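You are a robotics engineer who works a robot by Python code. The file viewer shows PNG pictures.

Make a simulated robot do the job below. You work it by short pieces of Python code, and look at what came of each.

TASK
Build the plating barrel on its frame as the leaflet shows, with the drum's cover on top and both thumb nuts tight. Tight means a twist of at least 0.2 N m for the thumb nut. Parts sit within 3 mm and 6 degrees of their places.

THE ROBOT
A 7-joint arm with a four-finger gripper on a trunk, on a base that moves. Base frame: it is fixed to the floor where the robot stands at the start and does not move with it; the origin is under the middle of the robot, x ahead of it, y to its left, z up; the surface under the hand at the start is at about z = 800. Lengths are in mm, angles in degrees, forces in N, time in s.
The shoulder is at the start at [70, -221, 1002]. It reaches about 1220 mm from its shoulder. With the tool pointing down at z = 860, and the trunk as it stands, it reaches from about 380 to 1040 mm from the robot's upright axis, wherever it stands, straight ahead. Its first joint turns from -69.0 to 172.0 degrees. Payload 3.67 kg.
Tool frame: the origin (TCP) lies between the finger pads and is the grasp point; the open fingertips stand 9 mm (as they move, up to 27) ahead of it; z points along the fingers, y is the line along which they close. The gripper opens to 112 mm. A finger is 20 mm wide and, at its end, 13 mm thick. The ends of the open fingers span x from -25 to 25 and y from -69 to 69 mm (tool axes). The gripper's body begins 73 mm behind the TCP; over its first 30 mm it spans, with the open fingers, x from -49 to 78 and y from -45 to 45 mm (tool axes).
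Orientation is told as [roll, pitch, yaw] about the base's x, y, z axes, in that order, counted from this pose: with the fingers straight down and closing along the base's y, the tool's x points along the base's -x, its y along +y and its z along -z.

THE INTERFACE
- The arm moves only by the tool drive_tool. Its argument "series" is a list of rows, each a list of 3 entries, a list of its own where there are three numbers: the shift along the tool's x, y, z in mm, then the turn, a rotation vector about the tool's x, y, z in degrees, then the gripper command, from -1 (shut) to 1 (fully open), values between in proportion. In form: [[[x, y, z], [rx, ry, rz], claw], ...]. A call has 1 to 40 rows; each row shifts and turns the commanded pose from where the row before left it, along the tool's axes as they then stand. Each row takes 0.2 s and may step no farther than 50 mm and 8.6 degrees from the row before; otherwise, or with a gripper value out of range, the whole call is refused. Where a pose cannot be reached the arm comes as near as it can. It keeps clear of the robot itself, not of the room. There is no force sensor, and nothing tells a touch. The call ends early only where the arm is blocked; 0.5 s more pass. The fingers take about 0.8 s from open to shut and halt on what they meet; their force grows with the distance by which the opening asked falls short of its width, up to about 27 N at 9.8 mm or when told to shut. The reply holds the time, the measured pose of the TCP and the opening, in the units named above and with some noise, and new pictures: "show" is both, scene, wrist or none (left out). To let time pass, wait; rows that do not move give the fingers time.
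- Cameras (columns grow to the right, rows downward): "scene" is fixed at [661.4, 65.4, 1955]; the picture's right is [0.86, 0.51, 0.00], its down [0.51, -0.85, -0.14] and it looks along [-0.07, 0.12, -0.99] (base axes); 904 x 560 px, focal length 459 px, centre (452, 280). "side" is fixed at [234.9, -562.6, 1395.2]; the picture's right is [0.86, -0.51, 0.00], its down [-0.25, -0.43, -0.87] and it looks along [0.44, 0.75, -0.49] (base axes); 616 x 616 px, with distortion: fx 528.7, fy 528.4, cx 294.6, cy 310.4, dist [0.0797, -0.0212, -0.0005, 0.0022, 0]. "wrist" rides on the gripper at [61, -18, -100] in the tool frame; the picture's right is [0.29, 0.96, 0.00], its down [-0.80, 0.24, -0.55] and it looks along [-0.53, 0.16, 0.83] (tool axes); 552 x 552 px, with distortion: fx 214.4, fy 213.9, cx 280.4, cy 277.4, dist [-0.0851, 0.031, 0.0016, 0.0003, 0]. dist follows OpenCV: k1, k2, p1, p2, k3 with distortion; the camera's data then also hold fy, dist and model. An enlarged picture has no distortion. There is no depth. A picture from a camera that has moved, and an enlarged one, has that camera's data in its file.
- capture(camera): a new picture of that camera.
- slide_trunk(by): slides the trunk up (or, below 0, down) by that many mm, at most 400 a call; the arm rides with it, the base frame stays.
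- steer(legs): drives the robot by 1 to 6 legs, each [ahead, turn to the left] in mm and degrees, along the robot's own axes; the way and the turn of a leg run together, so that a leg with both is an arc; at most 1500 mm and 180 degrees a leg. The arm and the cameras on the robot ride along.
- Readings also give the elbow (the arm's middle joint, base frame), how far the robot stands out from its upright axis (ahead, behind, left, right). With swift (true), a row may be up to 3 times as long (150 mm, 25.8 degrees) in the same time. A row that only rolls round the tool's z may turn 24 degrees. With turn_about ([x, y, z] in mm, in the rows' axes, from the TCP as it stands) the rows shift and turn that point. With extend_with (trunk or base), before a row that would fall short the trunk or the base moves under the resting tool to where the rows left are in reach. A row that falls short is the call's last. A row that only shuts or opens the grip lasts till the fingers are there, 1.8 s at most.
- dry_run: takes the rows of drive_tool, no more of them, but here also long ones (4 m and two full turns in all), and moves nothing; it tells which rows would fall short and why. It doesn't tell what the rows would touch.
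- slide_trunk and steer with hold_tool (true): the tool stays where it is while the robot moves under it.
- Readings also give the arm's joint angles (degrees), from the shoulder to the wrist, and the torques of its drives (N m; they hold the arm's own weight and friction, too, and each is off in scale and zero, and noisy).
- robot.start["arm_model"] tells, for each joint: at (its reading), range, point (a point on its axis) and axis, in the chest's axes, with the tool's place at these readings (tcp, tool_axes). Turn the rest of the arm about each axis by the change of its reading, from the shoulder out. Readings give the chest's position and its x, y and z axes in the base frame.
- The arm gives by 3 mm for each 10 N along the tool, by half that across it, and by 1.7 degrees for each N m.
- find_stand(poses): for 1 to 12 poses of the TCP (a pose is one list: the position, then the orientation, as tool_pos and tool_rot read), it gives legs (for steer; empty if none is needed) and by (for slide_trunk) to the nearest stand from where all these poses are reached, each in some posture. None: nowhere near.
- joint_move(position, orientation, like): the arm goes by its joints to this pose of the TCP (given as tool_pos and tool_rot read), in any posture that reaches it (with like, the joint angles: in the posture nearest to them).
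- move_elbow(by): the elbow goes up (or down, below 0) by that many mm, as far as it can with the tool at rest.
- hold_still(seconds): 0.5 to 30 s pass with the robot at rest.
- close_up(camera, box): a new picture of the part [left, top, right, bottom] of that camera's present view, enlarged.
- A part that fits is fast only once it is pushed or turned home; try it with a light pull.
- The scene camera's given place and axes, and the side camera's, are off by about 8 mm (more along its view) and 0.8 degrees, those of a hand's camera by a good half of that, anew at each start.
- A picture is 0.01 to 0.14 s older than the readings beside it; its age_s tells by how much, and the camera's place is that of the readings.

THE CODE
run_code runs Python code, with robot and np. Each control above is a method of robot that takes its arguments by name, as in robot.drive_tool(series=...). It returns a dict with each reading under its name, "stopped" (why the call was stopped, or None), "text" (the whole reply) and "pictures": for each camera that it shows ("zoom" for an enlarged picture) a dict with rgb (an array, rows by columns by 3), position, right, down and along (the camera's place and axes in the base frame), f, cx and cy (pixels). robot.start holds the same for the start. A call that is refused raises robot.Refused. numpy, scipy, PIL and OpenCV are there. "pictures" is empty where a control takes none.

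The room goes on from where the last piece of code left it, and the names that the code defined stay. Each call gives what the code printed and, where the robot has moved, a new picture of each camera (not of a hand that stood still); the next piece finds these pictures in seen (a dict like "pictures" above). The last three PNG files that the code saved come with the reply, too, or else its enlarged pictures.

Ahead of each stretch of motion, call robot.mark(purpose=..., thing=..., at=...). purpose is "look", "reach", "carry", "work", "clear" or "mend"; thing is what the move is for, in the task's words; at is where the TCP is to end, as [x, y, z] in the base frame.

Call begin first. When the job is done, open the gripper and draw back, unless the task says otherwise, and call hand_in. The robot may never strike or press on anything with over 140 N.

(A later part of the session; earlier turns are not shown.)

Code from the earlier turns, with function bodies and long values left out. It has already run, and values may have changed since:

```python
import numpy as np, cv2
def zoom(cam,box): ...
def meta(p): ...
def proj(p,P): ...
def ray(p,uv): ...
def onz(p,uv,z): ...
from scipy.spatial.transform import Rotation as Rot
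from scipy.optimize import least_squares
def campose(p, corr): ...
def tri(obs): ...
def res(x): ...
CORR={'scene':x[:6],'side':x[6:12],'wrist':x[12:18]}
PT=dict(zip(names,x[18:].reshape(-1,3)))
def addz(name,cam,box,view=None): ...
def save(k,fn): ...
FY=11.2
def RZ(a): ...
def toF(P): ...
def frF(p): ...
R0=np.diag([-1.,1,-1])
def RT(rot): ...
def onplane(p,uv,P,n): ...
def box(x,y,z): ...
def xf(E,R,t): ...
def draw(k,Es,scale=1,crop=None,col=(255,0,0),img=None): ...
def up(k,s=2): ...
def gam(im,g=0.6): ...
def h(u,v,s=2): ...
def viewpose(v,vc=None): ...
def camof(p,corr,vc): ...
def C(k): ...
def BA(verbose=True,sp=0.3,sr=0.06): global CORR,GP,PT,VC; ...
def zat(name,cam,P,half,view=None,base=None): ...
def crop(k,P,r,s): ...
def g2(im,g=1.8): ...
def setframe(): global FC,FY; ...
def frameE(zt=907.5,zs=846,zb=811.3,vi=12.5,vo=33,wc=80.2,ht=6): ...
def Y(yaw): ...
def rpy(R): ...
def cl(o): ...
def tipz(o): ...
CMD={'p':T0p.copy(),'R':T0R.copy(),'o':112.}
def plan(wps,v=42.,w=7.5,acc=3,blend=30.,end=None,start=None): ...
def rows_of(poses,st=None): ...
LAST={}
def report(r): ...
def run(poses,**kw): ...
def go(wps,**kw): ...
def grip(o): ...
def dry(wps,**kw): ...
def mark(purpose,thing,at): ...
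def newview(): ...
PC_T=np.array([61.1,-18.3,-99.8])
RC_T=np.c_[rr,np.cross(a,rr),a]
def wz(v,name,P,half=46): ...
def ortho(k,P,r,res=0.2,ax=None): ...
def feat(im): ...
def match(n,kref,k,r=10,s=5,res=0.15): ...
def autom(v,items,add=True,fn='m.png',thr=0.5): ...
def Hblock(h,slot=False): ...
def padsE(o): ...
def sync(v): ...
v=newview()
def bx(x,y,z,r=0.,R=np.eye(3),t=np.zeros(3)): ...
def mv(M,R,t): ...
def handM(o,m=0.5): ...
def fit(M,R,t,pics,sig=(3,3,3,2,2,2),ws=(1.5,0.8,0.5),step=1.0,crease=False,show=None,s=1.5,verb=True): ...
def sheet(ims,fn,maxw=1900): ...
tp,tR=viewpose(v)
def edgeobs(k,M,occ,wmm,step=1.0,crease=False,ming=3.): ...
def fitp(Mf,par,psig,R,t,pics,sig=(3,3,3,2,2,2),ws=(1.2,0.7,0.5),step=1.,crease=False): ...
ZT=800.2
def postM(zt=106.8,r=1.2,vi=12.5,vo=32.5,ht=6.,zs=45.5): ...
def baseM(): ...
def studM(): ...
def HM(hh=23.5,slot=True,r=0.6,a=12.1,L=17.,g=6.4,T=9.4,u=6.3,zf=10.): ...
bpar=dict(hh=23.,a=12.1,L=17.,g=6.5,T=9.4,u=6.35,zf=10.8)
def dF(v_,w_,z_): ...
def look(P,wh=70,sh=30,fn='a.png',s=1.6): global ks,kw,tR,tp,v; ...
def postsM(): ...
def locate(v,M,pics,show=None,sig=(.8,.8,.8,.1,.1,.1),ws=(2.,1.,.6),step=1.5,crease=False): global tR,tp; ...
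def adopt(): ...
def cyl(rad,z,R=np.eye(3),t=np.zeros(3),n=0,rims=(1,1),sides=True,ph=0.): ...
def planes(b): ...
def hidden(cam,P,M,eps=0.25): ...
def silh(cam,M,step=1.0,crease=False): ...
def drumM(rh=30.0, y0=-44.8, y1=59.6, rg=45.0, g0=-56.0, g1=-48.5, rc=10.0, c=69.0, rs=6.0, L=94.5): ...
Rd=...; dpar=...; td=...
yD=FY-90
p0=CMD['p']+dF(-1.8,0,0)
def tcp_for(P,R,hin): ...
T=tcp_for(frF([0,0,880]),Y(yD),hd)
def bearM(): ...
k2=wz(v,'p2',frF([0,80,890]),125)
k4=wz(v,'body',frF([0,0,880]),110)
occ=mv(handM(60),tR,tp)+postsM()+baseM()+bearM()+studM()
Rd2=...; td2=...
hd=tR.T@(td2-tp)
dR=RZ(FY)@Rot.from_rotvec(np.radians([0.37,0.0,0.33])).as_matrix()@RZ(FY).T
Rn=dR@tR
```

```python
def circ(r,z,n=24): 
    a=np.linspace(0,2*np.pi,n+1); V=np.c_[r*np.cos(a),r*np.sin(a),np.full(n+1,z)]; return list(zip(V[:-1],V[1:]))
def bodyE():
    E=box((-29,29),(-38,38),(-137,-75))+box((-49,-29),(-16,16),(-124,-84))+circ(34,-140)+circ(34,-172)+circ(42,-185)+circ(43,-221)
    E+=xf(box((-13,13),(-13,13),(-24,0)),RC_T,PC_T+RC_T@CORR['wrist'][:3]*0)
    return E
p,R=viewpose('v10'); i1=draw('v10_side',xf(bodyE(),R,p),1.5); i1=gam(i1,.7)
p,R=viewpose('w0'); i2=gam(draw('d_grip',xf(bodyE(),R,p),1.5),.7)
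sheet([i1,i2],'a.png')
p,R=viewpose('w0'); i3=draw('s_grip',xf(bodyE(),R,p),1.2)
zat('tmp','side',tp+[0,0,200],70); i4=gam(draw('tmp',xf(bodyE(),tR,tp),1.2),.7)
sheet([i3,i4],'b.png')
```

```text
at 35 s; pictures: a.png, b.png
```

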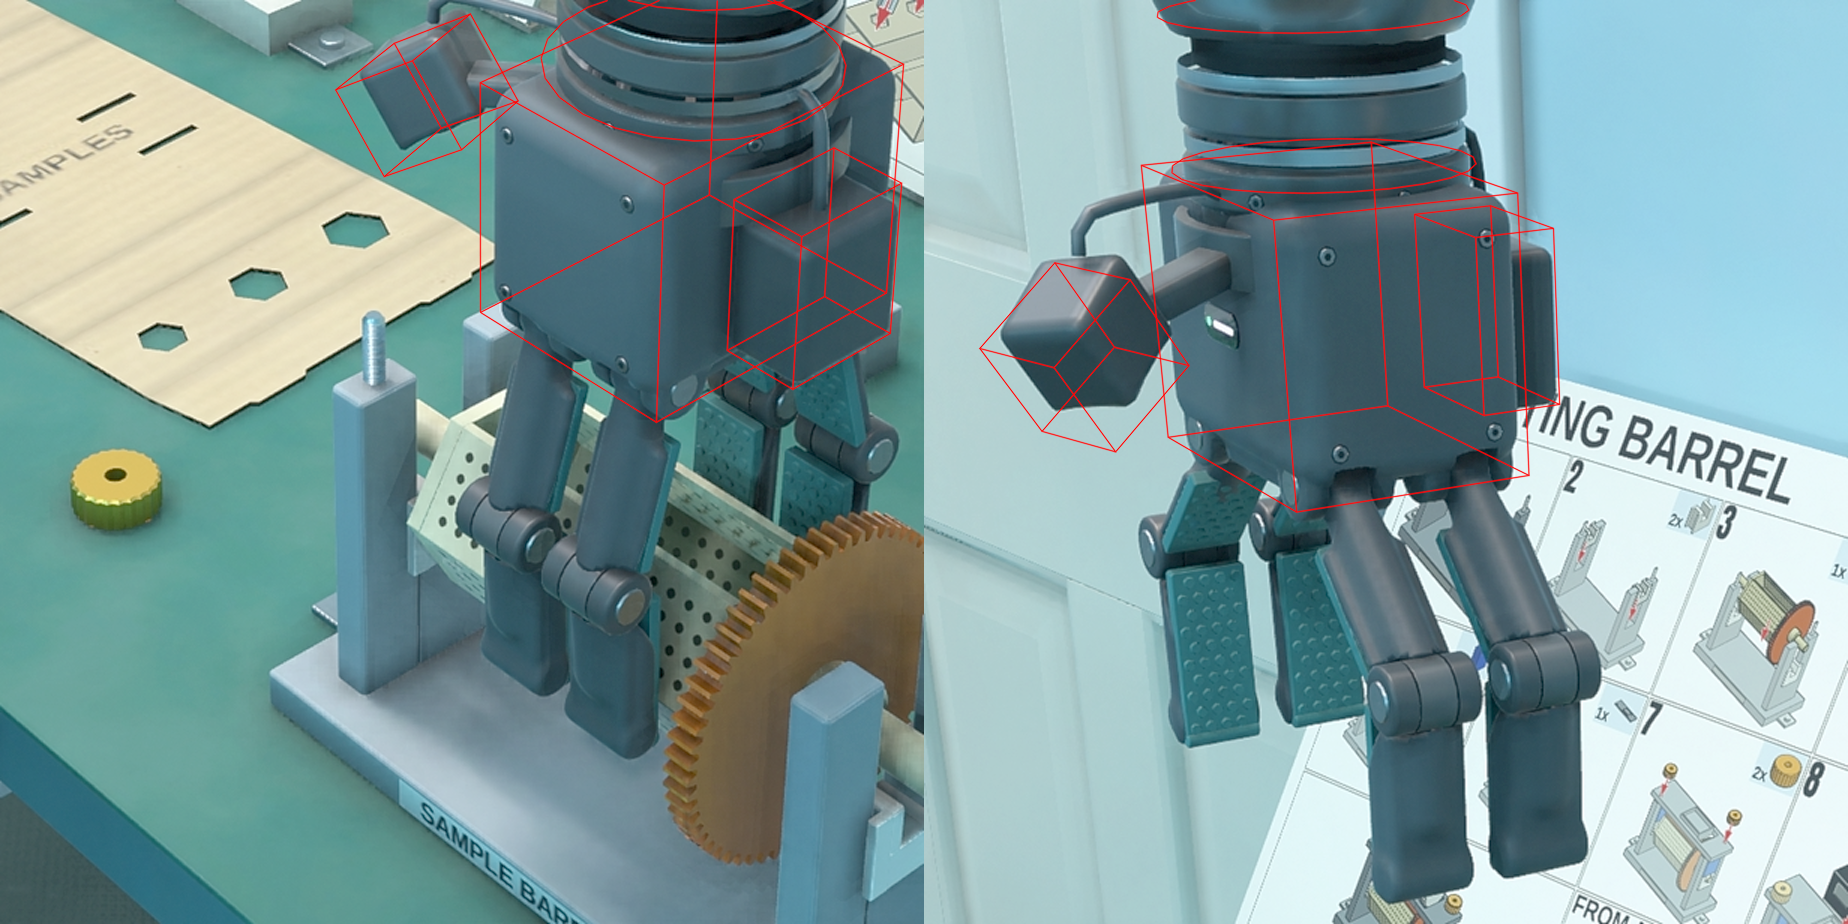

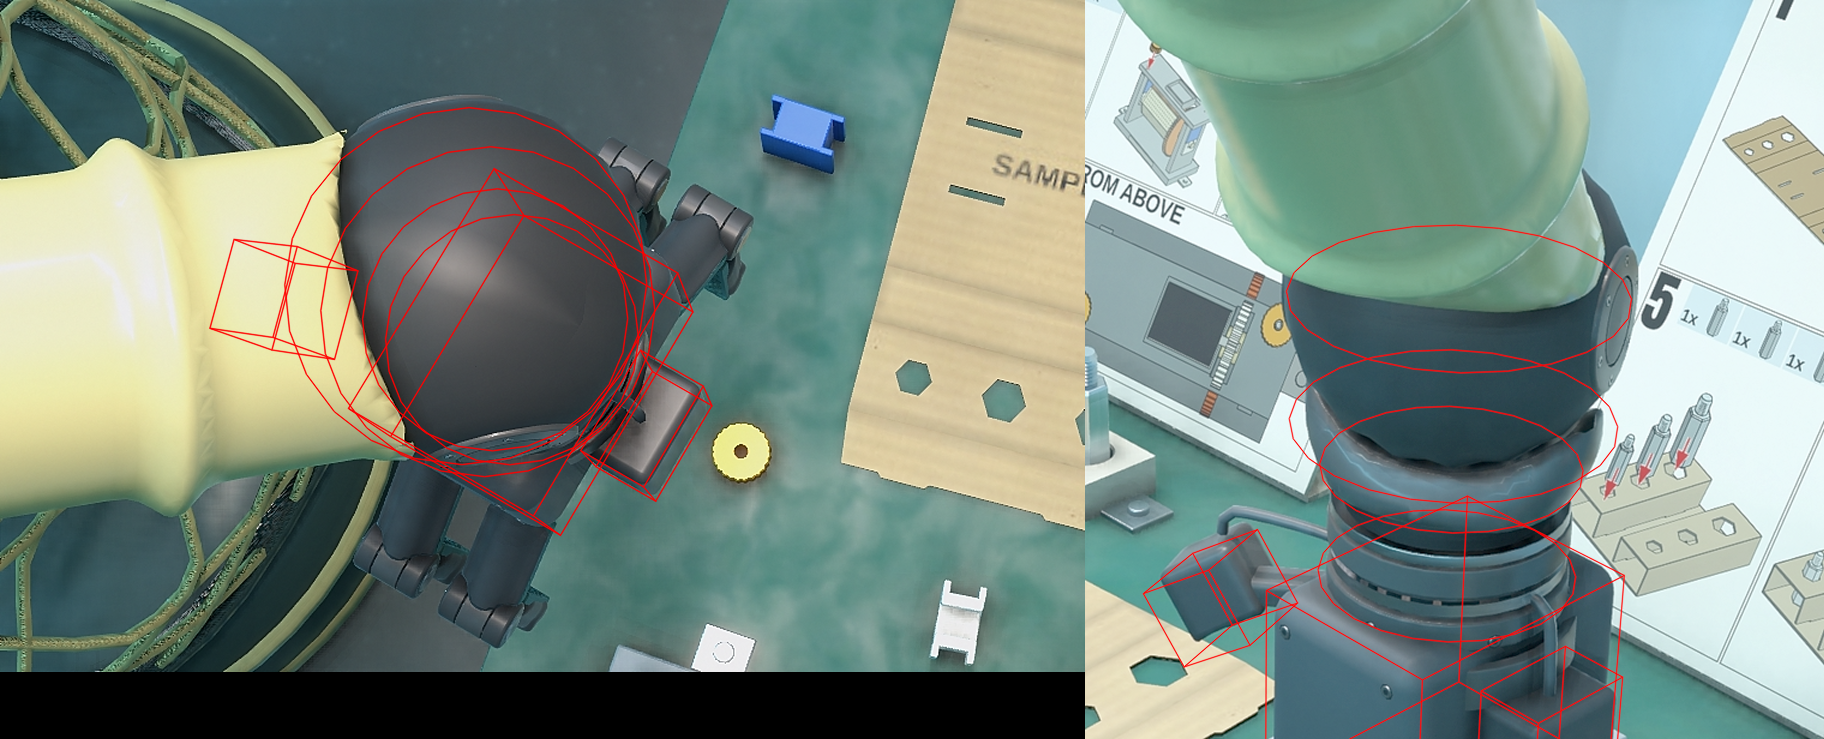

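```python
Abot=toF(PT['leafA']);Bbot=toF(PT['leafB'])
zat('d_At','side',[949,366,1072],20); zat('d_Bt','side',[990,264,1070],20)
print(Abot,Bbot)
for n,o in [('At',{'s_blue2':(766,127),'D0':(358,172)}),('Bt',{'s_blue2':(733,457),'D0':(403,182)}),('Afoot',{'s_blue2':(583,234),'w_blue2':(304,368)})]: print(n,toF(tri(o)))
# edge lines of the boards from two views
def line2(k1,a1,b1,k2,a2,b2):
    n=[];d=[]
    for k,a,b in ((k1,a1,b1),(k2,a2,b2)):
        p=C(k); m=np.cross(ray(p,a),ray(p,b)); m/=np.linalg.norm(m); n.append(m); d.append(m@p['position'])
    return [toF(np.linalg.solve(np.array(n+[[0,0,1]]),d+[z])) for z in (807,940,1070)]
print('A',line2('s_blue2',(149,93),(766,127),'d_blue2',(122,461),(306,0)))
print('B',line2('s_blue2',(119,336),(733,457),'d_blue2',(297,521),(519,0)))
print('A',line2('w_b2',(427,39),(461,551),'d_blue2',(122,461),(306,0)))
print('B',line2('w_b2',(180,54),(164,500),'d_blue2',(297,521),(519,0)))
print('wall',toF(onz(C('s_blue2'),(680,125),800)),toF(onz(C('s_blue2'),(596,425),800)))
kpar=dict(hh=37.5,slot=False,a=12.1,L=17.,g=6.5,T=9.4)
c=np.mean([tri({'s_b2':a,'w_b2':b}) for a,b in [((531,202),(304,323)),((550,277),(267,334)),((415,307),(240,293)),((397,231),(278,282))]],0)
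RK2,tK2=fit(HM(**kpar),RZ(41.8),np.r_[c[:2],ZT],[('s_b2',[]),('w_b2',[])],sig=(2,2,.5,.1,.1,2),ws=(2,1,.6),step=.6,show='a.png',s=1)
print(tK2,toF(tK2),np.degrees(np.arctan2(RK2[1,0],RK2[0,0])))
c=np.mean([tri({'s_blue':a,'d_cover':b}) for a,b in [((429,75),(264,485)),((509,98),(341,454))]],0); c2=onz(C('s_blue'),(461,111),837.5); print(c,c2)
kpar,RK1,tK1=fitp(HM,kpar,dict(hh=1.),RZ(14),np.r_[c2[:2],ZT],[('s_blue',[]),('d_cover',[]),('w_right',[])],sig=(2,2,.2,.1,.1,3),ws=(2.5,1.5,.6),step=.6)
print(tK1,toF(tK1),np.degrees(np.arctan2(RK1[1,0],RK1[0,0])))
_=fit(HM(**kpar),RK1,tK1,[('s_blue',[]),('d_cover',[]),('w_right',[])],ws=(.6,),step=.6,show='b.png',s=1)
```

```text
[260.88 325.57 804.78] [280.08 222.89 804.58]
At [ 410.12  328.64 1068.14]
Bt [ 430.93  222.04 1065.27]
Afoot [452.4  328.88 803.82]
A [array([262.59, 325.65, 807.  ]), array([338.49, 327.09, 940.  ]), array([ 412.68,  328.49, 1070.  ])]
B [array([285.58, 223.27, 807.  ]), array([361.61, 222.67, 940.  ]), array([ 435.92,  222.08, 1070.  ])]
A [array([262.76, 325.78, 807.  ]), array([339.36, 327.73, 940.  ]), array([ 414.23,  329.63, 1070.  ])]
B [array([285.91, 223.47, 807.  ]), array([361.39, 222.54, 940.  ]), array([ 435.17,  221.62, 1070.  ])]
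wall [479.36 388.59 800.  ] [481.56 254.44 800.  ]
fit d [-1.59  0.06  0.22 -0.15  0.02  0.48] sd [0.08 0.02 0.08 0.05 0.09 0.05] n [319, 319] mad 0.05
[952.32 313.13 800.42] [401.81 280.65 800.42] 42.2842303220507
[500.91 301.66 835.57] [503.43 291.   837.5 ]
{'hh': 37.17, 'slot': 0, 'a': 12.1, 'L': 17.0, 'g': 6.5, 'T': 9.4} 0.7811457348975989
[502.38 292.28 799.87] [-44.36 342.39 799.87] 10.890467521243654
fit d [-0.    0.02  0.04  0.07  0.    0.02] sd [0.03 0.03 0.04 0.07 0.07 0.07] n [360, 310, 332] mad 0.10
at 35 s; pictures: a.png, b.png
```

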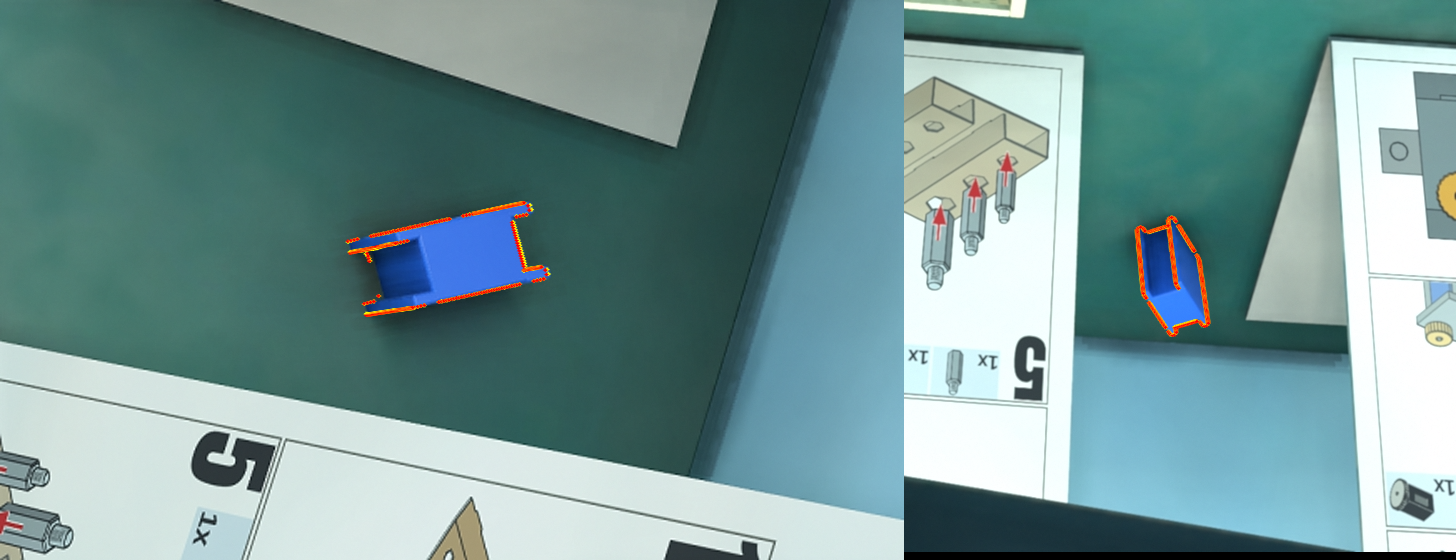

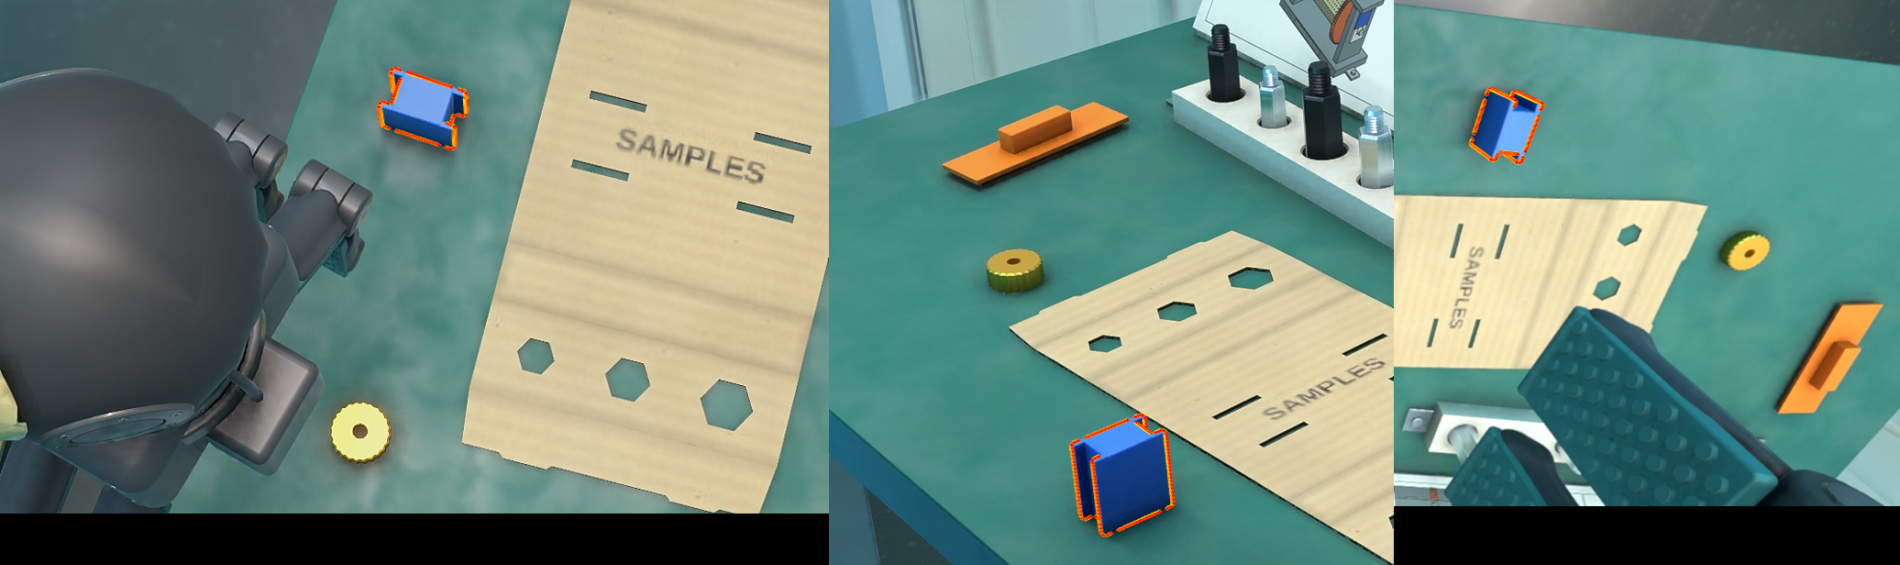

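```python
def surf(b,st=4.):
    g=[np.linspace(-h_,h_,max(int(2*h_/st)+1,2)) for h_ in b['h']]; V=np.stack(np.meshgrid(*g,indexing='ij'),-1).reshape(-1,3)
    V=V[(np.abs(np.abs(V)-b['h'])<1e-6).any(1)]
    if b['r']>0:
        hi=b['h']-b['r']; q=np.clip(V,-hi,hi); d=V-q; V=q+d/np.linalg.norm(d,axis=1)[:,None]*b['r']
    return V@b['R'].T+b['c']
def handpts(o):
    G={}
    G['fing']=np.vstack([surf(b) for b in handM(o,0)[:-3]])
    G['body']=surf(bx((-28,28),(-38,38),(-137,-72),4))
    G['box']=surf(bx((-49,-28),(-16,16),(-124,-84),2))
    G['cam']=np.vstack([surf(bx((-13,13),(-13,13),(-28,0),2,RC_T,PC_T)),surf(bx((28,60),(-20,0),(-130,-110)))])
    a=np.linspace(0,2*np.pi,36); G['neck']=np.vstack([np.c_[r*np.cos(a),r*np.sin(a),np.full(36,z)] for r,z in [(34,-140),(34,-155),(34,-170),(40,-185),(43,-200)]])
    u=np.random.RandomState(0).randn(600,3); G['ball']=u/np.linalg.norm(u,axis=1)[:,None]*46+[0,0,-221]
    return G
def leafdist(Q,solid=True):   # Q in frame axes
    out=[]
    for v0,sg,w0,w1 in ((261.5,1,325.6,328.6),(283,-1,223.4,221.8)):
        e=np.array([0.5,0.866]); rel=Q[:,[0,2]]-[v0,805]; s=rel@e; n=rel@np.array([-.866,.5])   # n>0 in front
        dw=-sg*(Q[:,1]-(w0+(w1-w0)*np.clip(s/304,0,1)))
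        dn=n if solid else np.maximum(n,-n-5)
        ds=(Q[:,2]-1070) if solid else s-306
        D=np.c_[dw,dn,ds]; out.append(np.where((D>0).any(1),np.linalg.norm(np.maximum(D,0),axis=1),D.max(1)))
    out.append(480-Q[:,0]); return np.array(out)
def gpose(psi,phi,rho,dx,dz):
    R=RZ(psi)@Rot.from_euler('x',-rho,degrees=True).as_matrix()@Rot.from_euler('y',-phi,degrees=True).as_matrix()@R0   # frame axes
    top=toF(tK2)*[1,1,0]+[0,0,837.3]
    return top-R@[dx,0,27-dz],R
HP=handpts(40)
def clr(p,R,solid=True,G=None):
    return {k:leafdist(V@R.T+p,solid).min(1) for k,V in (G or HP).items()}
from scipy.optimize import minimize
for psi in (0,10,15,20,25,31.7):
  for rmax in (0,3):
    best=None
    for phi in range(0,41,4):
        for rho in ([0] if rmax==0 else [0,1,2,3]):
            for dx in (0,-3,3):
                p,R=gpose(psi,phi,rho,dx,13); c=min(x.min() for x in clr(p,R).values())
                if best is None or c>best[0]: best=(c,phi,rho,dx)
    p,R=gpose(psi,*best[1:],13); print(psi,np.round(best,1),{k:x[:2].round(0).tolist() for k,x in clr(p,R).items()},'thin',round(min(x.min() for x in clr(p,R,False).values()),1))
```

```text
0 [3.5 0.  0.  3. ] {'fing': [4.0, 15.0], 'body': [9.0, 20.0], 'box': [31.0, 42.0], 'cam': [47.0, 33.0], 'neck': [5.0, 19.0], 'ball': [4.0, 19.0]} thin 3.8
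0 [3.5 0.  0.  3. ] {'fing': [4.0, 15.0], 'body': [9.0, 20.0], 'box': [31.0, 42.0], 'cam': [47.0, 33.0], 'neck': [5.0, 19.0], 'ball': [4.0, 19.0]} thin 3.8
10 [ 4.1 40.   0.  -3. ] {'fing': [4.0, 7.0], 'body': [16.0, 7.0], 'box': [37.0, 34.0], 'cam': [67.0, 32.0], 'neck': [50.0, 50.0], 'ball': [90.0, 91.0]} thin 6.7
10 [ 4.1 40.   0.  -3. ] {'fing': [4.0, 7.0], 'body': [16.0, 7.0], 'box': [37.0, 34.0], 'cam': [67.0, 32.0], 'neck': [50.0, 50.0], 'ball': [90.0, 91.0]} thin 6.7
15 [ 2.8 28.   0.  -3. ] {'fing': [3.0, 4.0], 'body': [16.0, 3.0], 'box': [34.0, 34.0], 'cam': [70.0, 31.0], 'neck': [41.0, 32.0], 'ball': [74.0, 69.0]} thin 3.1
15 [ 3. 40.  3. -3.] {'fing': [3.0, 4.0], 'body': [16.0, 3.0], 'box': [34.0, 35.0], 'cam': [72.0, 29.0], 'neck': [52.0, 48.0], 'ball': [92.0, 89.0]} thin 3.3
20 [ 0.9 20.   0.  -3. ] {'fing': [2.0, 3.0], 'body': [15.0, 1.0], 'box': [30.0, 36.0], 'cam': [71.0, 24.0], 'neck': [34.0, 19.0], 'ball': [60.0, 50.0]} thin 0.9
20 [ 1.5 28.   3.  -3. ] {'fing': [2.0, 3.0], 'body': [15.0, 2.0], 'box': [29.0, 37.0], 'cam': [72.0, 28.0], 'neck': [41.0, 32.0], 'ball': [74.0, 70.0]} thin 2.0
25 [ 0. 12.  0. -3.] {'fing': [0.0, 3.0], 'body': [11.0, 1.0], 'box': [23.0, 43.0], 'cam': [70.0, 16.0], 'neck': [28.0, 13.0], 'ball': [40.0, 32.0]} thin 1.4
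25 [ 0.5 16.   1.  -3. ] {'fing': [0.0, 2.0], 'body': [13.0, 1.0], 'box': [25.0, 41.0], 'cam': [72.0, 19.0], 'neck': [31.0, 15.0], 'ball': [51.0, 41.0]} thin 0.6
31.7 [-0.6  8.   0.  -3. ] {'fing': [-1.0, 3.0], 'body': [10.0, 1.0], 'box': [18.0, 49.0], 'cam': [72.0, 7.0], 'neck': [26.0, 12.0], 'ball': [30.0, 23.0]} thin 1.3
31.7 [-0.4 12.   2.  -3. ] {'fing': [-0.0, 2.0], 'body': [10.0, 1.0], 'box': [18.0, 48.0], 'cam': [73.0, 12.0], 'neck': [27.0, 14.0], 'ball': [40.0, 33.0]} thin 1.2
at 35 s; pictures: none, as the robot has not moved
```

```python
for psi in (20,24,28,31.7):
    mm=np.radians(31.75-psi); o=18.8*np.cos(mm)+34*np.sin(mm)+8; G=handpts(o); V=np.vstack(list(G.values()))
    for solid in (True,False):
        out=[]
        for phi in range(0,41,3):
            for rho in (0,1,2,3):
                for dx in (0,-3,-6,3,6):
                    p,R=gpose(psi,phi,rho,dx,13); out.append((leafdist(V@R.T+p,solid).min(),phi,rho,dx))
        out.sort(reverse=True); best=out[0]; b0=[a for a in out if a[2]==0][0]
        p,R=gpose(psi,*best[1:],13); print(psi,round(o),solid,np.round(best,1),np.round(b0,1),{k:x[:2].round(0).tolist() for k,x in clr(p,R,solid,G).items()})
AM=robot.start['arm_model']
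def FK(q,chest=np.array([0.4,-1,1002.8]),hd_=0.):
    R=np.eye(3);t=np.zeros(3); pts=[]
    for i in range(7):
        a=R@np.array(AM['axis'][i]); p=R@np.array(AM['point'][i])+t; pts.append(p)
        Ri=Rot.from_rotvec(a/np.linalg.norm(a)*np.radians(q[i]-AM['at'][i])).as_matrix(); R=Ri@R; t=Ri@(t-p)+p
    H=RZ(hd_); return H@(R@np.array(AM['tcp'])+t)+chest,H@R@np.array(AM['tool_axes']).T,np.array(pts)@H.T+chest
lo,hi=np.array(AM['range']).T
def IK(p,R,q0,chest,hd_,wq=0.02):
    def f(q):
        a,b,_=FK(q,chest,hd_); return np.r_[a-p,Rot.from_matrix(b@R.T).as_rotvec(degrees=True)*5,wq*(q-q0)]
    s=least_squares(f,np.clip(q0,lo+1.1,hi-1.1),bounds=(lo+1,hi-1)); return s.x,np.linalg.norm(s.fun[:6])
print(FK(LAST['joint angles'])[0],LAST['tool_pos'])
cov=np.mean([PT['cov%d'%i] for i in range(1,5)],0); print('cover',cov)
p,R=gpose(28,9,0,0,13)
tg={'cover':(np.r_[cov[:2],840],Y(19)),'far':(frF(p),RZ(FY)@R),'farup':(frF(p)+[-60,-30,200],RZ(FY)@R),'K1':(np.r_[tK1[:2],850],Y(11)),'frameR':(frF([0,-80,930]),Y(FY)),'cov2':(frF([0,7,925]),Y(100)),'plate':(np.array([840,-120,850]),Y(100)),'motor':(np.array([726,-195,860]),Y(100))}
for x,y,hd_ in [(0,0,25),(0,0,35),(0,0,45),(100,30,25)]:
    print(x,y,hd_)
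    for n,(p,R) in tg.items():
        q,e=IK(p,R,np.array([140,5,30,100,-20,-50,40.]),np.array([x,y,1002.5]),hd_); print('   ',n,round(e,1),q.round(0),FK(q,np.array([x,y,1002.5]),hd_)[2][3].round(0))
```

```text
20 33 True [ 4.3 21.   3.  -6. ] [ 4. 12.  0. -6.] {'fing': [4.0, 6.0], 'body': [12.0, 4.0], 'box': [26.0, 41.0], 'cam': [68.0, 30.0], 'neck': [31.0, 27.0], 'ball': [59.0, 60.0]}
20 33 False [12.  6.  2. -3.] [11.3  6.   0.   6. ] {'fing': [29.0, 25.0], 'body': [12.0, 13.0], 'box': [42.0, 58.0], 'cam': [58.0, 20.0], 'neck': [13.0, 24.0], 'ball': [15.0, 33.0]}
24 31 True [ 4.4 15.   3.  -6. ] [ 4.  6.  0. -6.] {'fing': [4.0, 7.0], 'body': [10.0, 5.0], 'box': [22.0, 45.0], 'cam': [68.0, 24.0], 'neck': [25.0, 21.0], 'ball': [45.0, 47.0]}
24 31 False [12.2  6.   2.   0. ] [9.7 3.  0.  0. ] {'fing': [32.0, 29.0], 'body': [13.0, 12.0], 'box': [42.0, 61.0], 'cam': [60.0, 14.0], 'neck': [12.0, 23.0], 'ball': [15.0, 31.0]}
28 29 True [ 4.8  9.   2.  -6. ] [ 4.3  3.   0.  -6. ] {'fing': [5.0, 8.0], 'body': [8.0, 5.0], 'box': [18.0, 50.0], 'cam': [68.0, 15.0], 'neck': [23.0, 17.0], 'ball': [31.0, 33.0]}
28 29 False [10.7  6.   3.  -3. ] [ 7.1  3.   0.  -3. ] {'fing': [33.0, 29.0], 'body': [11.0, 11.0], 'box': [38.0, 62.0], 'cam': [62.0, 13.0], 'neck': [13.0, 23.0], 'ball': [17.0, 34.0]}
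31.7 27 True [ 5.2  6.   2.  -6. ] [ 5.  3.  0. -6.] {'fing': [5.0, 9.0], 'body': [7.0, 6.0], 'box': [14.0, 54.0], 'cam': [68.0, 10.0], 'neck': [19.0, 18.0], 'ball': [23.0, 29.0]}
31.7 27 False [ 9.5  6.   3.  -3. ] [ 5.  3.  0. -6.] {'fing': [35.0, 31.0], 'body': [11.0, 10.0], 'box': [37.0, 62.0], 'cam': [65.0, 9.0], 'neck': [15.0, 22.0], 'ball': [20.0, 32.0]}
[610.26 -43.49 877.08] [608.9, -43.3, 876.6]
cover [588.55 641.14 805.78]
0 0 25
    cover 0.0 [120. -22.  40.  55. -27. -68.  56.] [ 451.  205. 1212.]
    far 0.0 [120.   8.  27.  61. -31. -57.   8.] [ 598.  -23. 1237.]
    farup 0.0 [136.  10.  29.  68. -29. -67.  10.] [ 532.  -79. 1353.]
    K1 0.0 [152.  -6.  30. 118. -16. -36.  56.] [ 373.   11. 1440.]
    frameR 0.0 [169.  60.  17. 130. -64. -75.  58.] [ 423. -539. 1259.]
    cov2 0.0 [163.  42.  19. 130. -54. -60. -30.] [ 433. -419. 1369.]
    plate 0.0 [147.  45.  13. 102. -55. -60. -54.] [ 521. -403. 1294.]
    motor 0.0 [167.  47.  -4. 119. -57. -56. -53.] [ 424. -470. 1336.]
0 0 35
    cover 0.0 [125. -15.  29.  65. -17. -61.  53.] [ 444.  228. 1263.]
    far 0.0 [126.  19.  20.  71. -33. -53.  11.] [ 619.  -26. 1267.]
    farup 0.0 [142.  20.  21.  76. -31. -65.  12.] [ 548.  -88. 1373.]
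    K1 0.0 [154.  -1.  21. 123. -15. -33.  56.] [ 382.   27. 1455.]
    frameR 0.0 [ 152.   92.   50.  133.  -76. -108.   69.] [ 502. -554.  997.]
    cov2 0.0 [169.  71.  23. 134. -69. -85. -16.] [ 519. -502. 1174.]
    plate 0.0 [163.  50.  -6. 106. -55. -58. -55.] [ 523. -393. 1309.]
    motor 0.0 [169.  26. -33. 122. -26. -37. -82.] [ 422. -277. 1446.]
0 0 45
    cover 0.0 [128.  -6.  23.  74. -17. -57.  55.] [ 460.  241. 1296.]
    far 0.0 [133.  29.  12.  78. -36. -50.  13.] [ 634.  -26. 1289.]
    farup 0.0 [150.  28.  11.  83. -34. -64.  14.] [ 559.  -94. 1386.]
    K1 0.0 [157.   3.  12. 128. -15. -30.  56.] [ 388.   44. 1467.]
    frameR 0.0 [169.  -0. -50. 136.  14. -38. -26.] [ 310.  -38. 1509.]
    cov2 0.0 [ 149.   97.   56.  137.  -75. -111.  -10.] [ 574. -474.  965.]
    plate 0.0 [169.  37. -33. 109. -33. -44. -73.] [ 513. -262. 1394.]
    motor 0.0 [ 169.   21.  -51.  124.   -8.  -33. -103.] [ 436. -177. 1465.]
100 30 25
    cover 0.0 [129. -22.  43.  72. -25. -59.  63.] [ 513.  219. 1280.]
    far 0.0 [131.  10.  25.  83. -34. -47.  17.] [ 662.  -33. 1313.]
    farup 0.0 [146.  13.  29.  87. -30. -61.  17.] [ 580. -103. 1410.]
    K1 0.0 [159.  -8.  36. 128. -12. -30.  60.] [ 408.   37. 1469.]
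    frameR 0.0 [169.  81.  31. 142. -68. -95.  71.] [ 518. -582. 1099.]
    cov2 0.0 [169.  53.  23. 142. -60. -68. -18.] [ 515. -472. 1311.]
    plate 0.0 [160.  47.   3. 117. -58. -56. -49.] [ 559. -416. 1327.]
    motor 0.0 [ 146.   93.   47.  131.  -84. -101.  -35.] [ 493. -605.  985.]
at 35 s; pictures: none, as the robot has not moved
```

```python
p,R=gpose(29,6,2,-4,13); tg['far']=(frF(p),RZ(FY)@R); tg['farup']=(frF(p)+dF(-120,-10,120),RZ(FY)@R); tg['nut2']=(np.r_[PT['nut2'][:2],830],Y(20)); tg['nutR']=(frF([22,-80,950]),Y(FY)); tg['coverup']=(np.r_[cov[:2],950],Y(19))
def IKm(p,R,chest,hd_):
    best=None
    for q0 in ([140,5,30,100,-20,-50,40.],[130,30,50,100,-50,-60,40.],[150,0,-20,100,10,-40,0.]):
        def f(q):
            a,b,_=FK(q,chest,hd_); m=np.minimum(q-lo,hi-q); return np.r_[a-p,Rot.from_matrix(b@R.T).as_rotvec(degrees=True)*5,0.5*np.exp(-m/15)]
        s=least_squares(f,q0,bounds=(lo,hi),max_nfev=60)
        if best is None or s.cost<best.cost: best=s
    return best.x,np.linalg.norm(best.fun[:6])
for hd_,dz in [(12,0),(16,0),(20,0),(24,0),(20,100)]:
    print(hd_,dz); ch=np.array([0,0,1002.5+dz])
    for n in ['cover','coverup','far','farup','nut2','frameR','nutR']:
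        q,e=IKm(*tg[n],ch,hd_); print('   ',n,round(e,1),q.round(0),round(np.minimum(q-lo,hi-q).min()),FK(q,ch,hd_)[2][3].round(0))
```

```text
12 0
    cover 30.8 [ 95. -23.  90.  51. -85. -88.  67.] 0 [ 517.  126. 1045.]
    coverup 36.3 [105. -23.  90.  49. -76. -90.  66.] 0 [ 504.  123. 1122.]
    far 0.0 [102.  -0.  70.  43. -71. -80.  13.] 23 [ 607.  -59. 1096.]
    farup 0.0 [119.   8.  63.  70. -59. -77.  25.] 31 [ 574. -148. 1242.]
    nut2 0.0 [100. -11.  84.  78. -79. -85.  79.] 12 [ 573.   31. 1088.]
    frameR 0.0 [141.  52.  47. 124. -65. -76.  58.] 20 [ 423. -541. 1250.]
    nutR 0.0 [142.  51.  47. 120. -63. -77.  56.] 24 [ 425. -529. 1264.]
16 0
    cover 4.1 [ 95. -23.  90.  46. -85. -91.  66.] 0 [ 508.  162. 1043.]
    coverup 10.6 [104. -23.  90.  44. -77. -94.  64.] 0 [ 496.  158. 1116.]
    far 0.0 [105.   5.  63.  49. -65. -76.  15.] 28 [ 619.  -67. 1123.]
    farup 0.0 [122.  12.  58.  74. -57. -75.  26.] 35 [ 580. -148. 1259.]
    nut2 0.0 [102.  -6.  82.  81. -77. -83.  81.] 17 [ 587.   33. 1102.]
    frameR 0.0 [148.  56.  40. 126. -65. -76.  59.] 18 [ 425. -542. 1253.]
    nutR 0.0 [146.  55.  44. 122. -64. -79.  57.] 22 [ 434. -536. 1249.]
20 0
    cover 0.0 [ 97. -18.  86.  49. -81. -90.  68.] 5 [ 526.  164. 1059.]
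    coverup 0.0 [106. -20.  85.  44. -72. -93.  65.] 3 [ 502.  169. 1131.]
    far 0.0 [109.   9.  55.  54. -59. -72.  16.] 32 [ 626.  -67. 1154.]
    farup 0.0 [124.  17.  55.  77. -57. -74.  27.] 40 [ 589. -152. 1268.]
    nut2 0.0 [104.  -2.  79.  83. -75. -81.  83.] 21 [ 599.   37. 1120.]
    frameR 0.0 [148.  64.  42. 128. -68. -82.  62.] 16 [ 444. -559. 1201.]
    nutR 0.0 [145.  63.  47. 124. -67. -85.  60.] 20 [ 454. -552. 1198.]
24 0
    cover 0.0 [102. -13.  76.  54. -71. -84.  69.] 10 [ 539.  164. 1099.]
    coverup 0.0 [109. -14.  77.  50. -65. -90.  66.] 9 [ 518.  165. 1160.]
    far 0.0 [113.  13.  47.  59. -53. -69.  16.] 36 [ 631.  -63. 1182.]
    farup 0.0 [127.  21.  51.  80. -56. -72.  28.] 43 [ 593. -151. 1283.]
    nut2 0.0 [108.   2.  74.  86. -71. -76.  83.] 25 [ 603.   44. 1153.]
    frameR 0.0 [145.  73.  49. 129. -71. -90.  64.] 15 [ 465. -569. 1137.]
    nutR 0.0 [144.  71.  51. 126. -70. -91.  63.] 18 [ 473. -560. 1148.]
20 100
    cover 0.0 [ 88. -18.  87.  49. -90. -87.  68.] 5 [ 529.  164. 1086.]
    coverup 0.0 [ 98. -18.  86.  49. -80. -90.  68.] 5 [ 524.  164. 1166.]
    far 0.0 [106.   7.  47.  55. -55. -64.  15.] 30 [ 631.  -49. 1221.]
    farup 0.0 [119.  17.  54.  80. -62. -67.  31.] 40 [ 612. -149. 1325.]
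    nut2 0.0 [100.  -3.  72.  83. -77. -73.  83.] 20 [ 600.   51. 1182.]
    frameR 0.0 [144.  62.  34. 130. -76. -72.  64.] 14 [ 464. -546. 1294.]
    nutR 0.0 [139.  64.  42. 127. -76. -77.  62.] 17 [ 472. -549. 1274.]
at 35 s; pictures: none, as the robot has not moved
```

```python
def coverM(L=51.,W=15.,z0=3.5,z1=5.7,hl=20.,hw=6.,z2=17.,pl=47.,pw=10.5):
    return [bx((-L,L),(-W,W),(z0,z1),.3),bx((-hl,hl),(-hw,hw),(z0+1,z2),.8),bx((-pl,pl),(-pw,pw),(0,z0+1),.3)]
zat('d_cov','side',cov,22); zat('s_cov','scene',cov,18)
print(tri({'s_cover':(534,148),'d_cover':(185,141)}),tri({'s_cover':(654,168),'d_cover':(251,115)}))
d=PT['cov3']-PT['cov2']+PT['cov4']-PT['cov1']; yC=np.degrees(np.arctan2(d[1],d[0]))
cpar,RC,tC=fitp(coverM,dict(L=51.,W=15.,z0=3.5,z1=5.7,hl=20.,hw=6.,z2=17.,pl=47.,pw=10.5),dict(L=1.,W=.6,z0=1.,z1=1.,hl=1.5,hw=1.,z2=1.5),RZ(yC),np.r_[cov[:2],ZT],[('s_cov',[]),('d_cov',[]),('w_right',[])],sig=(2,2,.2,.1,.1,1),ws=(1.5,1,.6),step=1)
yC=np.degrees(np.arctan2(RC[1,0],RC[0,0])); print(tC,yC)
_=fit(coverM(**cpar),RC,tC,[('s_cov',[]),('d_cov',[])],ws=(.6,),step=2.5,show='a.png',s=1.2)
zat('s_op','scene',td2,30); sheet([up('d_cov',1.3),up('s_drum',1.2)],'b.png')
```

```text
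[568.04 639.23 818.58] [605.7  652.37 818.28]
{'L': 50.83, 'W': 15.1, 'z0': 3.39, 'z1': 5.7, 'hl': 20.08, 'hw': 5.89, 'z2': 17.0, 'pl': 47.0, 'pw': 10.5} 0.9459540220758733
[588.41 640.76 801.03] 18.650357204262885
fit d [-0.01  0.04  0.03  0.22  0.01 -0.04] sd [0.05 0.05 0.06 0.17 0.09 0.09] n [130, 143] mad 0.11
at 35 s; pictures: a.png, b.png
```

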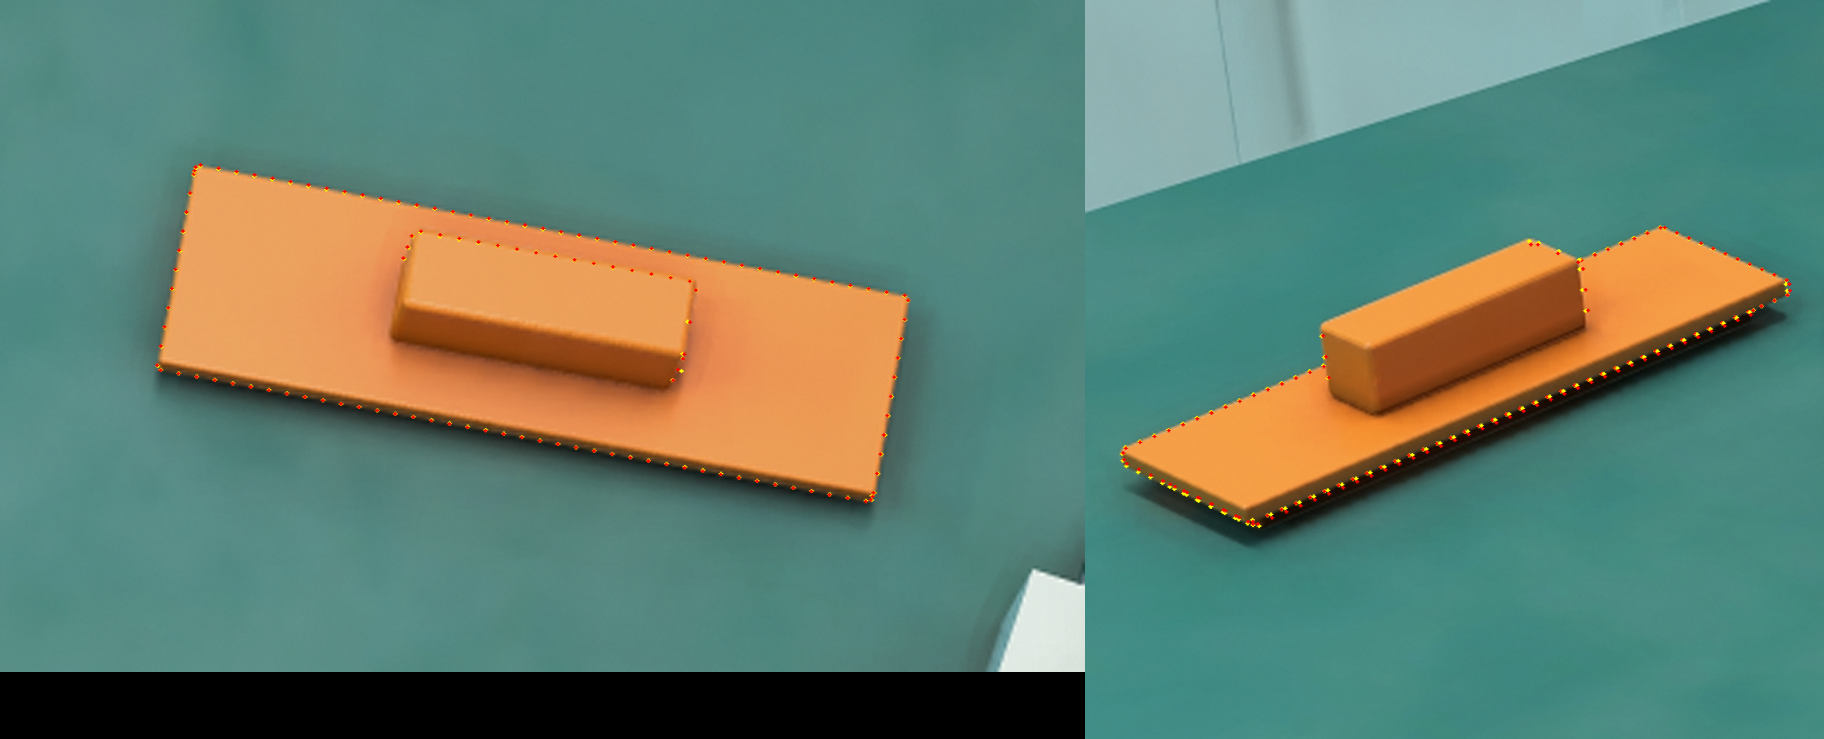

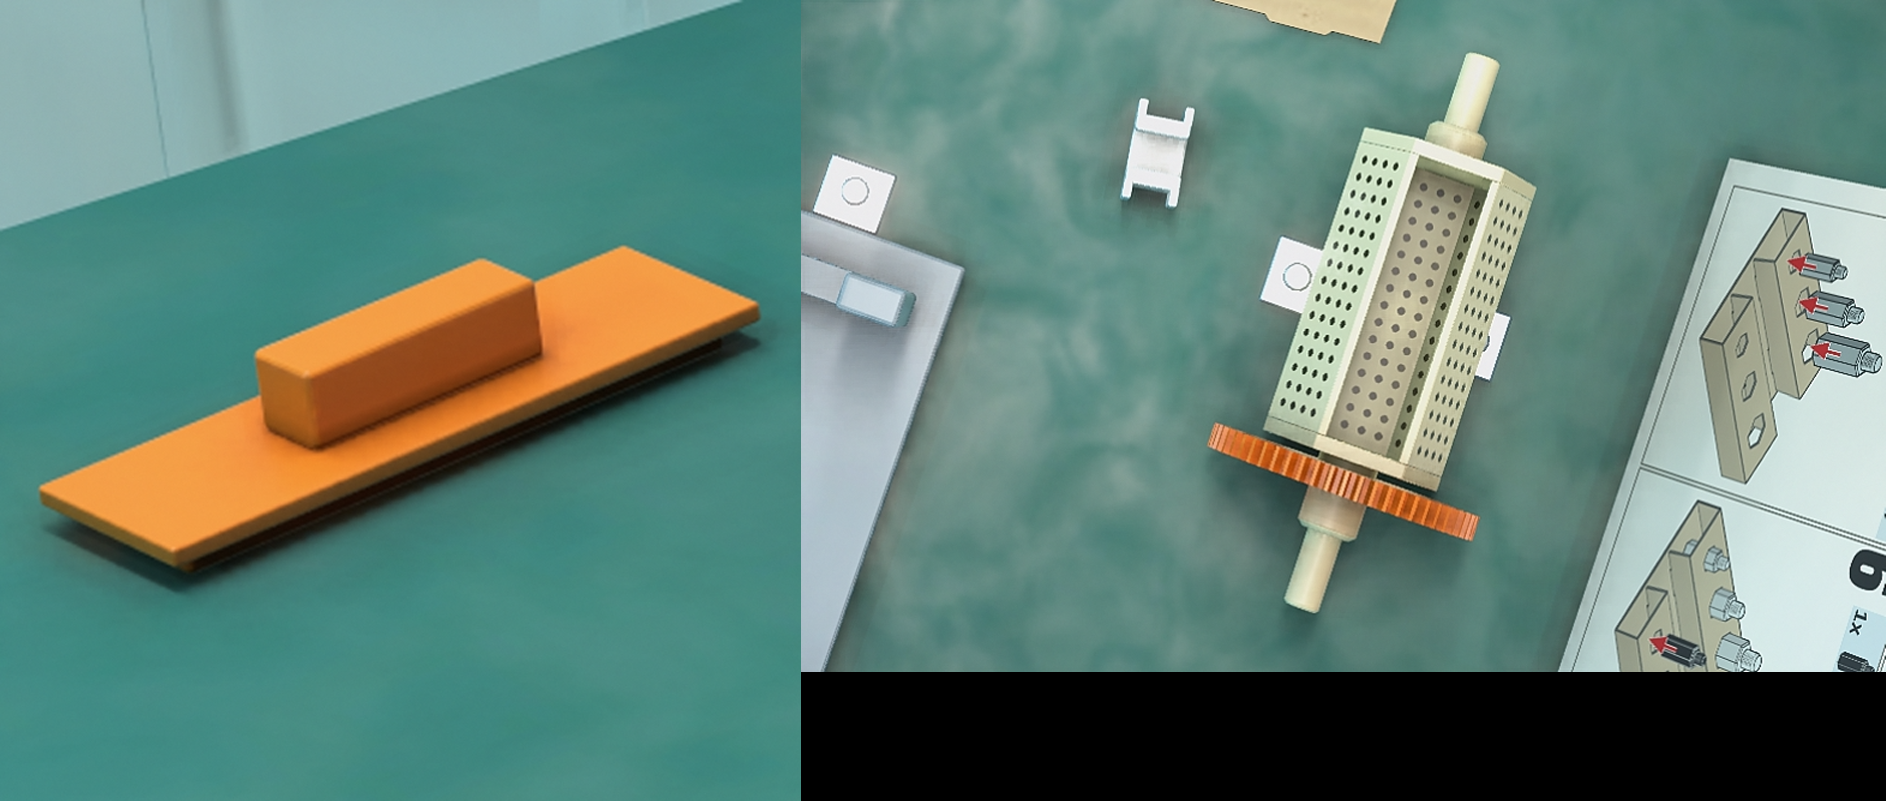

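```python
mark('clear','drum',CMD['p']+[0,0,110])
grip(80)
p0=CMD['p'].copy()
go([(p0+[0,0,112],None,80)])
mark('reach','drum cover',[tC[0],tC[1],835.5])
r=robot.steer(legs=[[0,25]]); print(r['text'])
CMD['p']=RZ(25)@CMD['p']; CMD['R']=RZ(25)@CMD['R']; report(r)
v=newview(); tp,tR=viewpose(v); print(tp,rpy(tR))
zat('s_dr','scene',frF([0,0,880]),48); zat('d_dr','side',frF([0,0,870]),70)
sheet([up('s_dr',1.2),up('d_dr',1.2)],'a.png')
```

```text
t 36.0 stop None pos [611.  -43.5 873.9] rot [-0.1, 0.6, -79.3] open 80.2 | err [ 1.3  -1.01 -0.97] [ 0.2   0.59 -0.18]
   q [152.6, 2.2, 23.4, 118.4, -19.2, -38.4, 114.6] tau [28.1, 6.09, 7.13, -11.39, 0.19, 0.45, -0.55] elbow [340.5, -226.7, 1452.0] chest [0.7, -0.4, 1002.0]
t 37.6 stop None pos [610.5 -42.9 985.8] rot [-0.1, 0.7, -79.3] open 80.2 | err [ 0.8  -0.41 -1.07] [ 0.3   0.6  -0.18]
   q [160.5, 5.8, 25.8, 114.3, -16.4, -51.2, 112.6] tau [24.99, 3.99, 7.4, -14.18, 0.22, 0.29, -0.51] elbow [274.6, -258.7, 1479.9] chest [1.0, -0.5, 1001.2]
time: 39.8
tool_pos: [569.8, 222.5, 986.1]
tool_rot: [0.1, 0.5, -53.7]
opening: 80.2
joint angles: [160.6, 5.7, 25.8, 114.4, -16.4, -51.0, 112.5]
joint torques: [24.63, 4.74, 7.43, -14.28, 0.21, 0.39, -0.54]
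elbow: [357.3, -114.8, 1479.1]
trunk travel left (down, up): [-449.0, 391.0]
robot x, y, heading: [1.3, -2.8, 25.5]
stands out: [679.0, 280.0, 300.0, 337.0]
chest position: [1.0, -0.5, 1001.2]
chest axes: [[0.9037, 0.4283, -0.0001], [-0.4283, 0.9037, 0.0003], [0.0002, -0.0003, 1.0]]
t 39.8 stop None pos [569.8 222.5 986.1] rot [0.1, 0.5, -53.7] open 80.2 | err [-0.74  3.34 -0.77] [-0.03  0.39  0.42]
   q [160.6, 5.7, 25.8, 114.4, -16.4, -51.0, 112.5] tau [24.63, 4.74, 7.43, -14.28, 0.21, 0.39, -0.54] elbow [357.3, -114.8, 1479.1] chest [1.0, -0.5, 1001.2]
[569.35 222.31 986.87] [  0.24   0.48 -53.7 ]
at 40 s; pictures: scene, wrist, side, a.png
```

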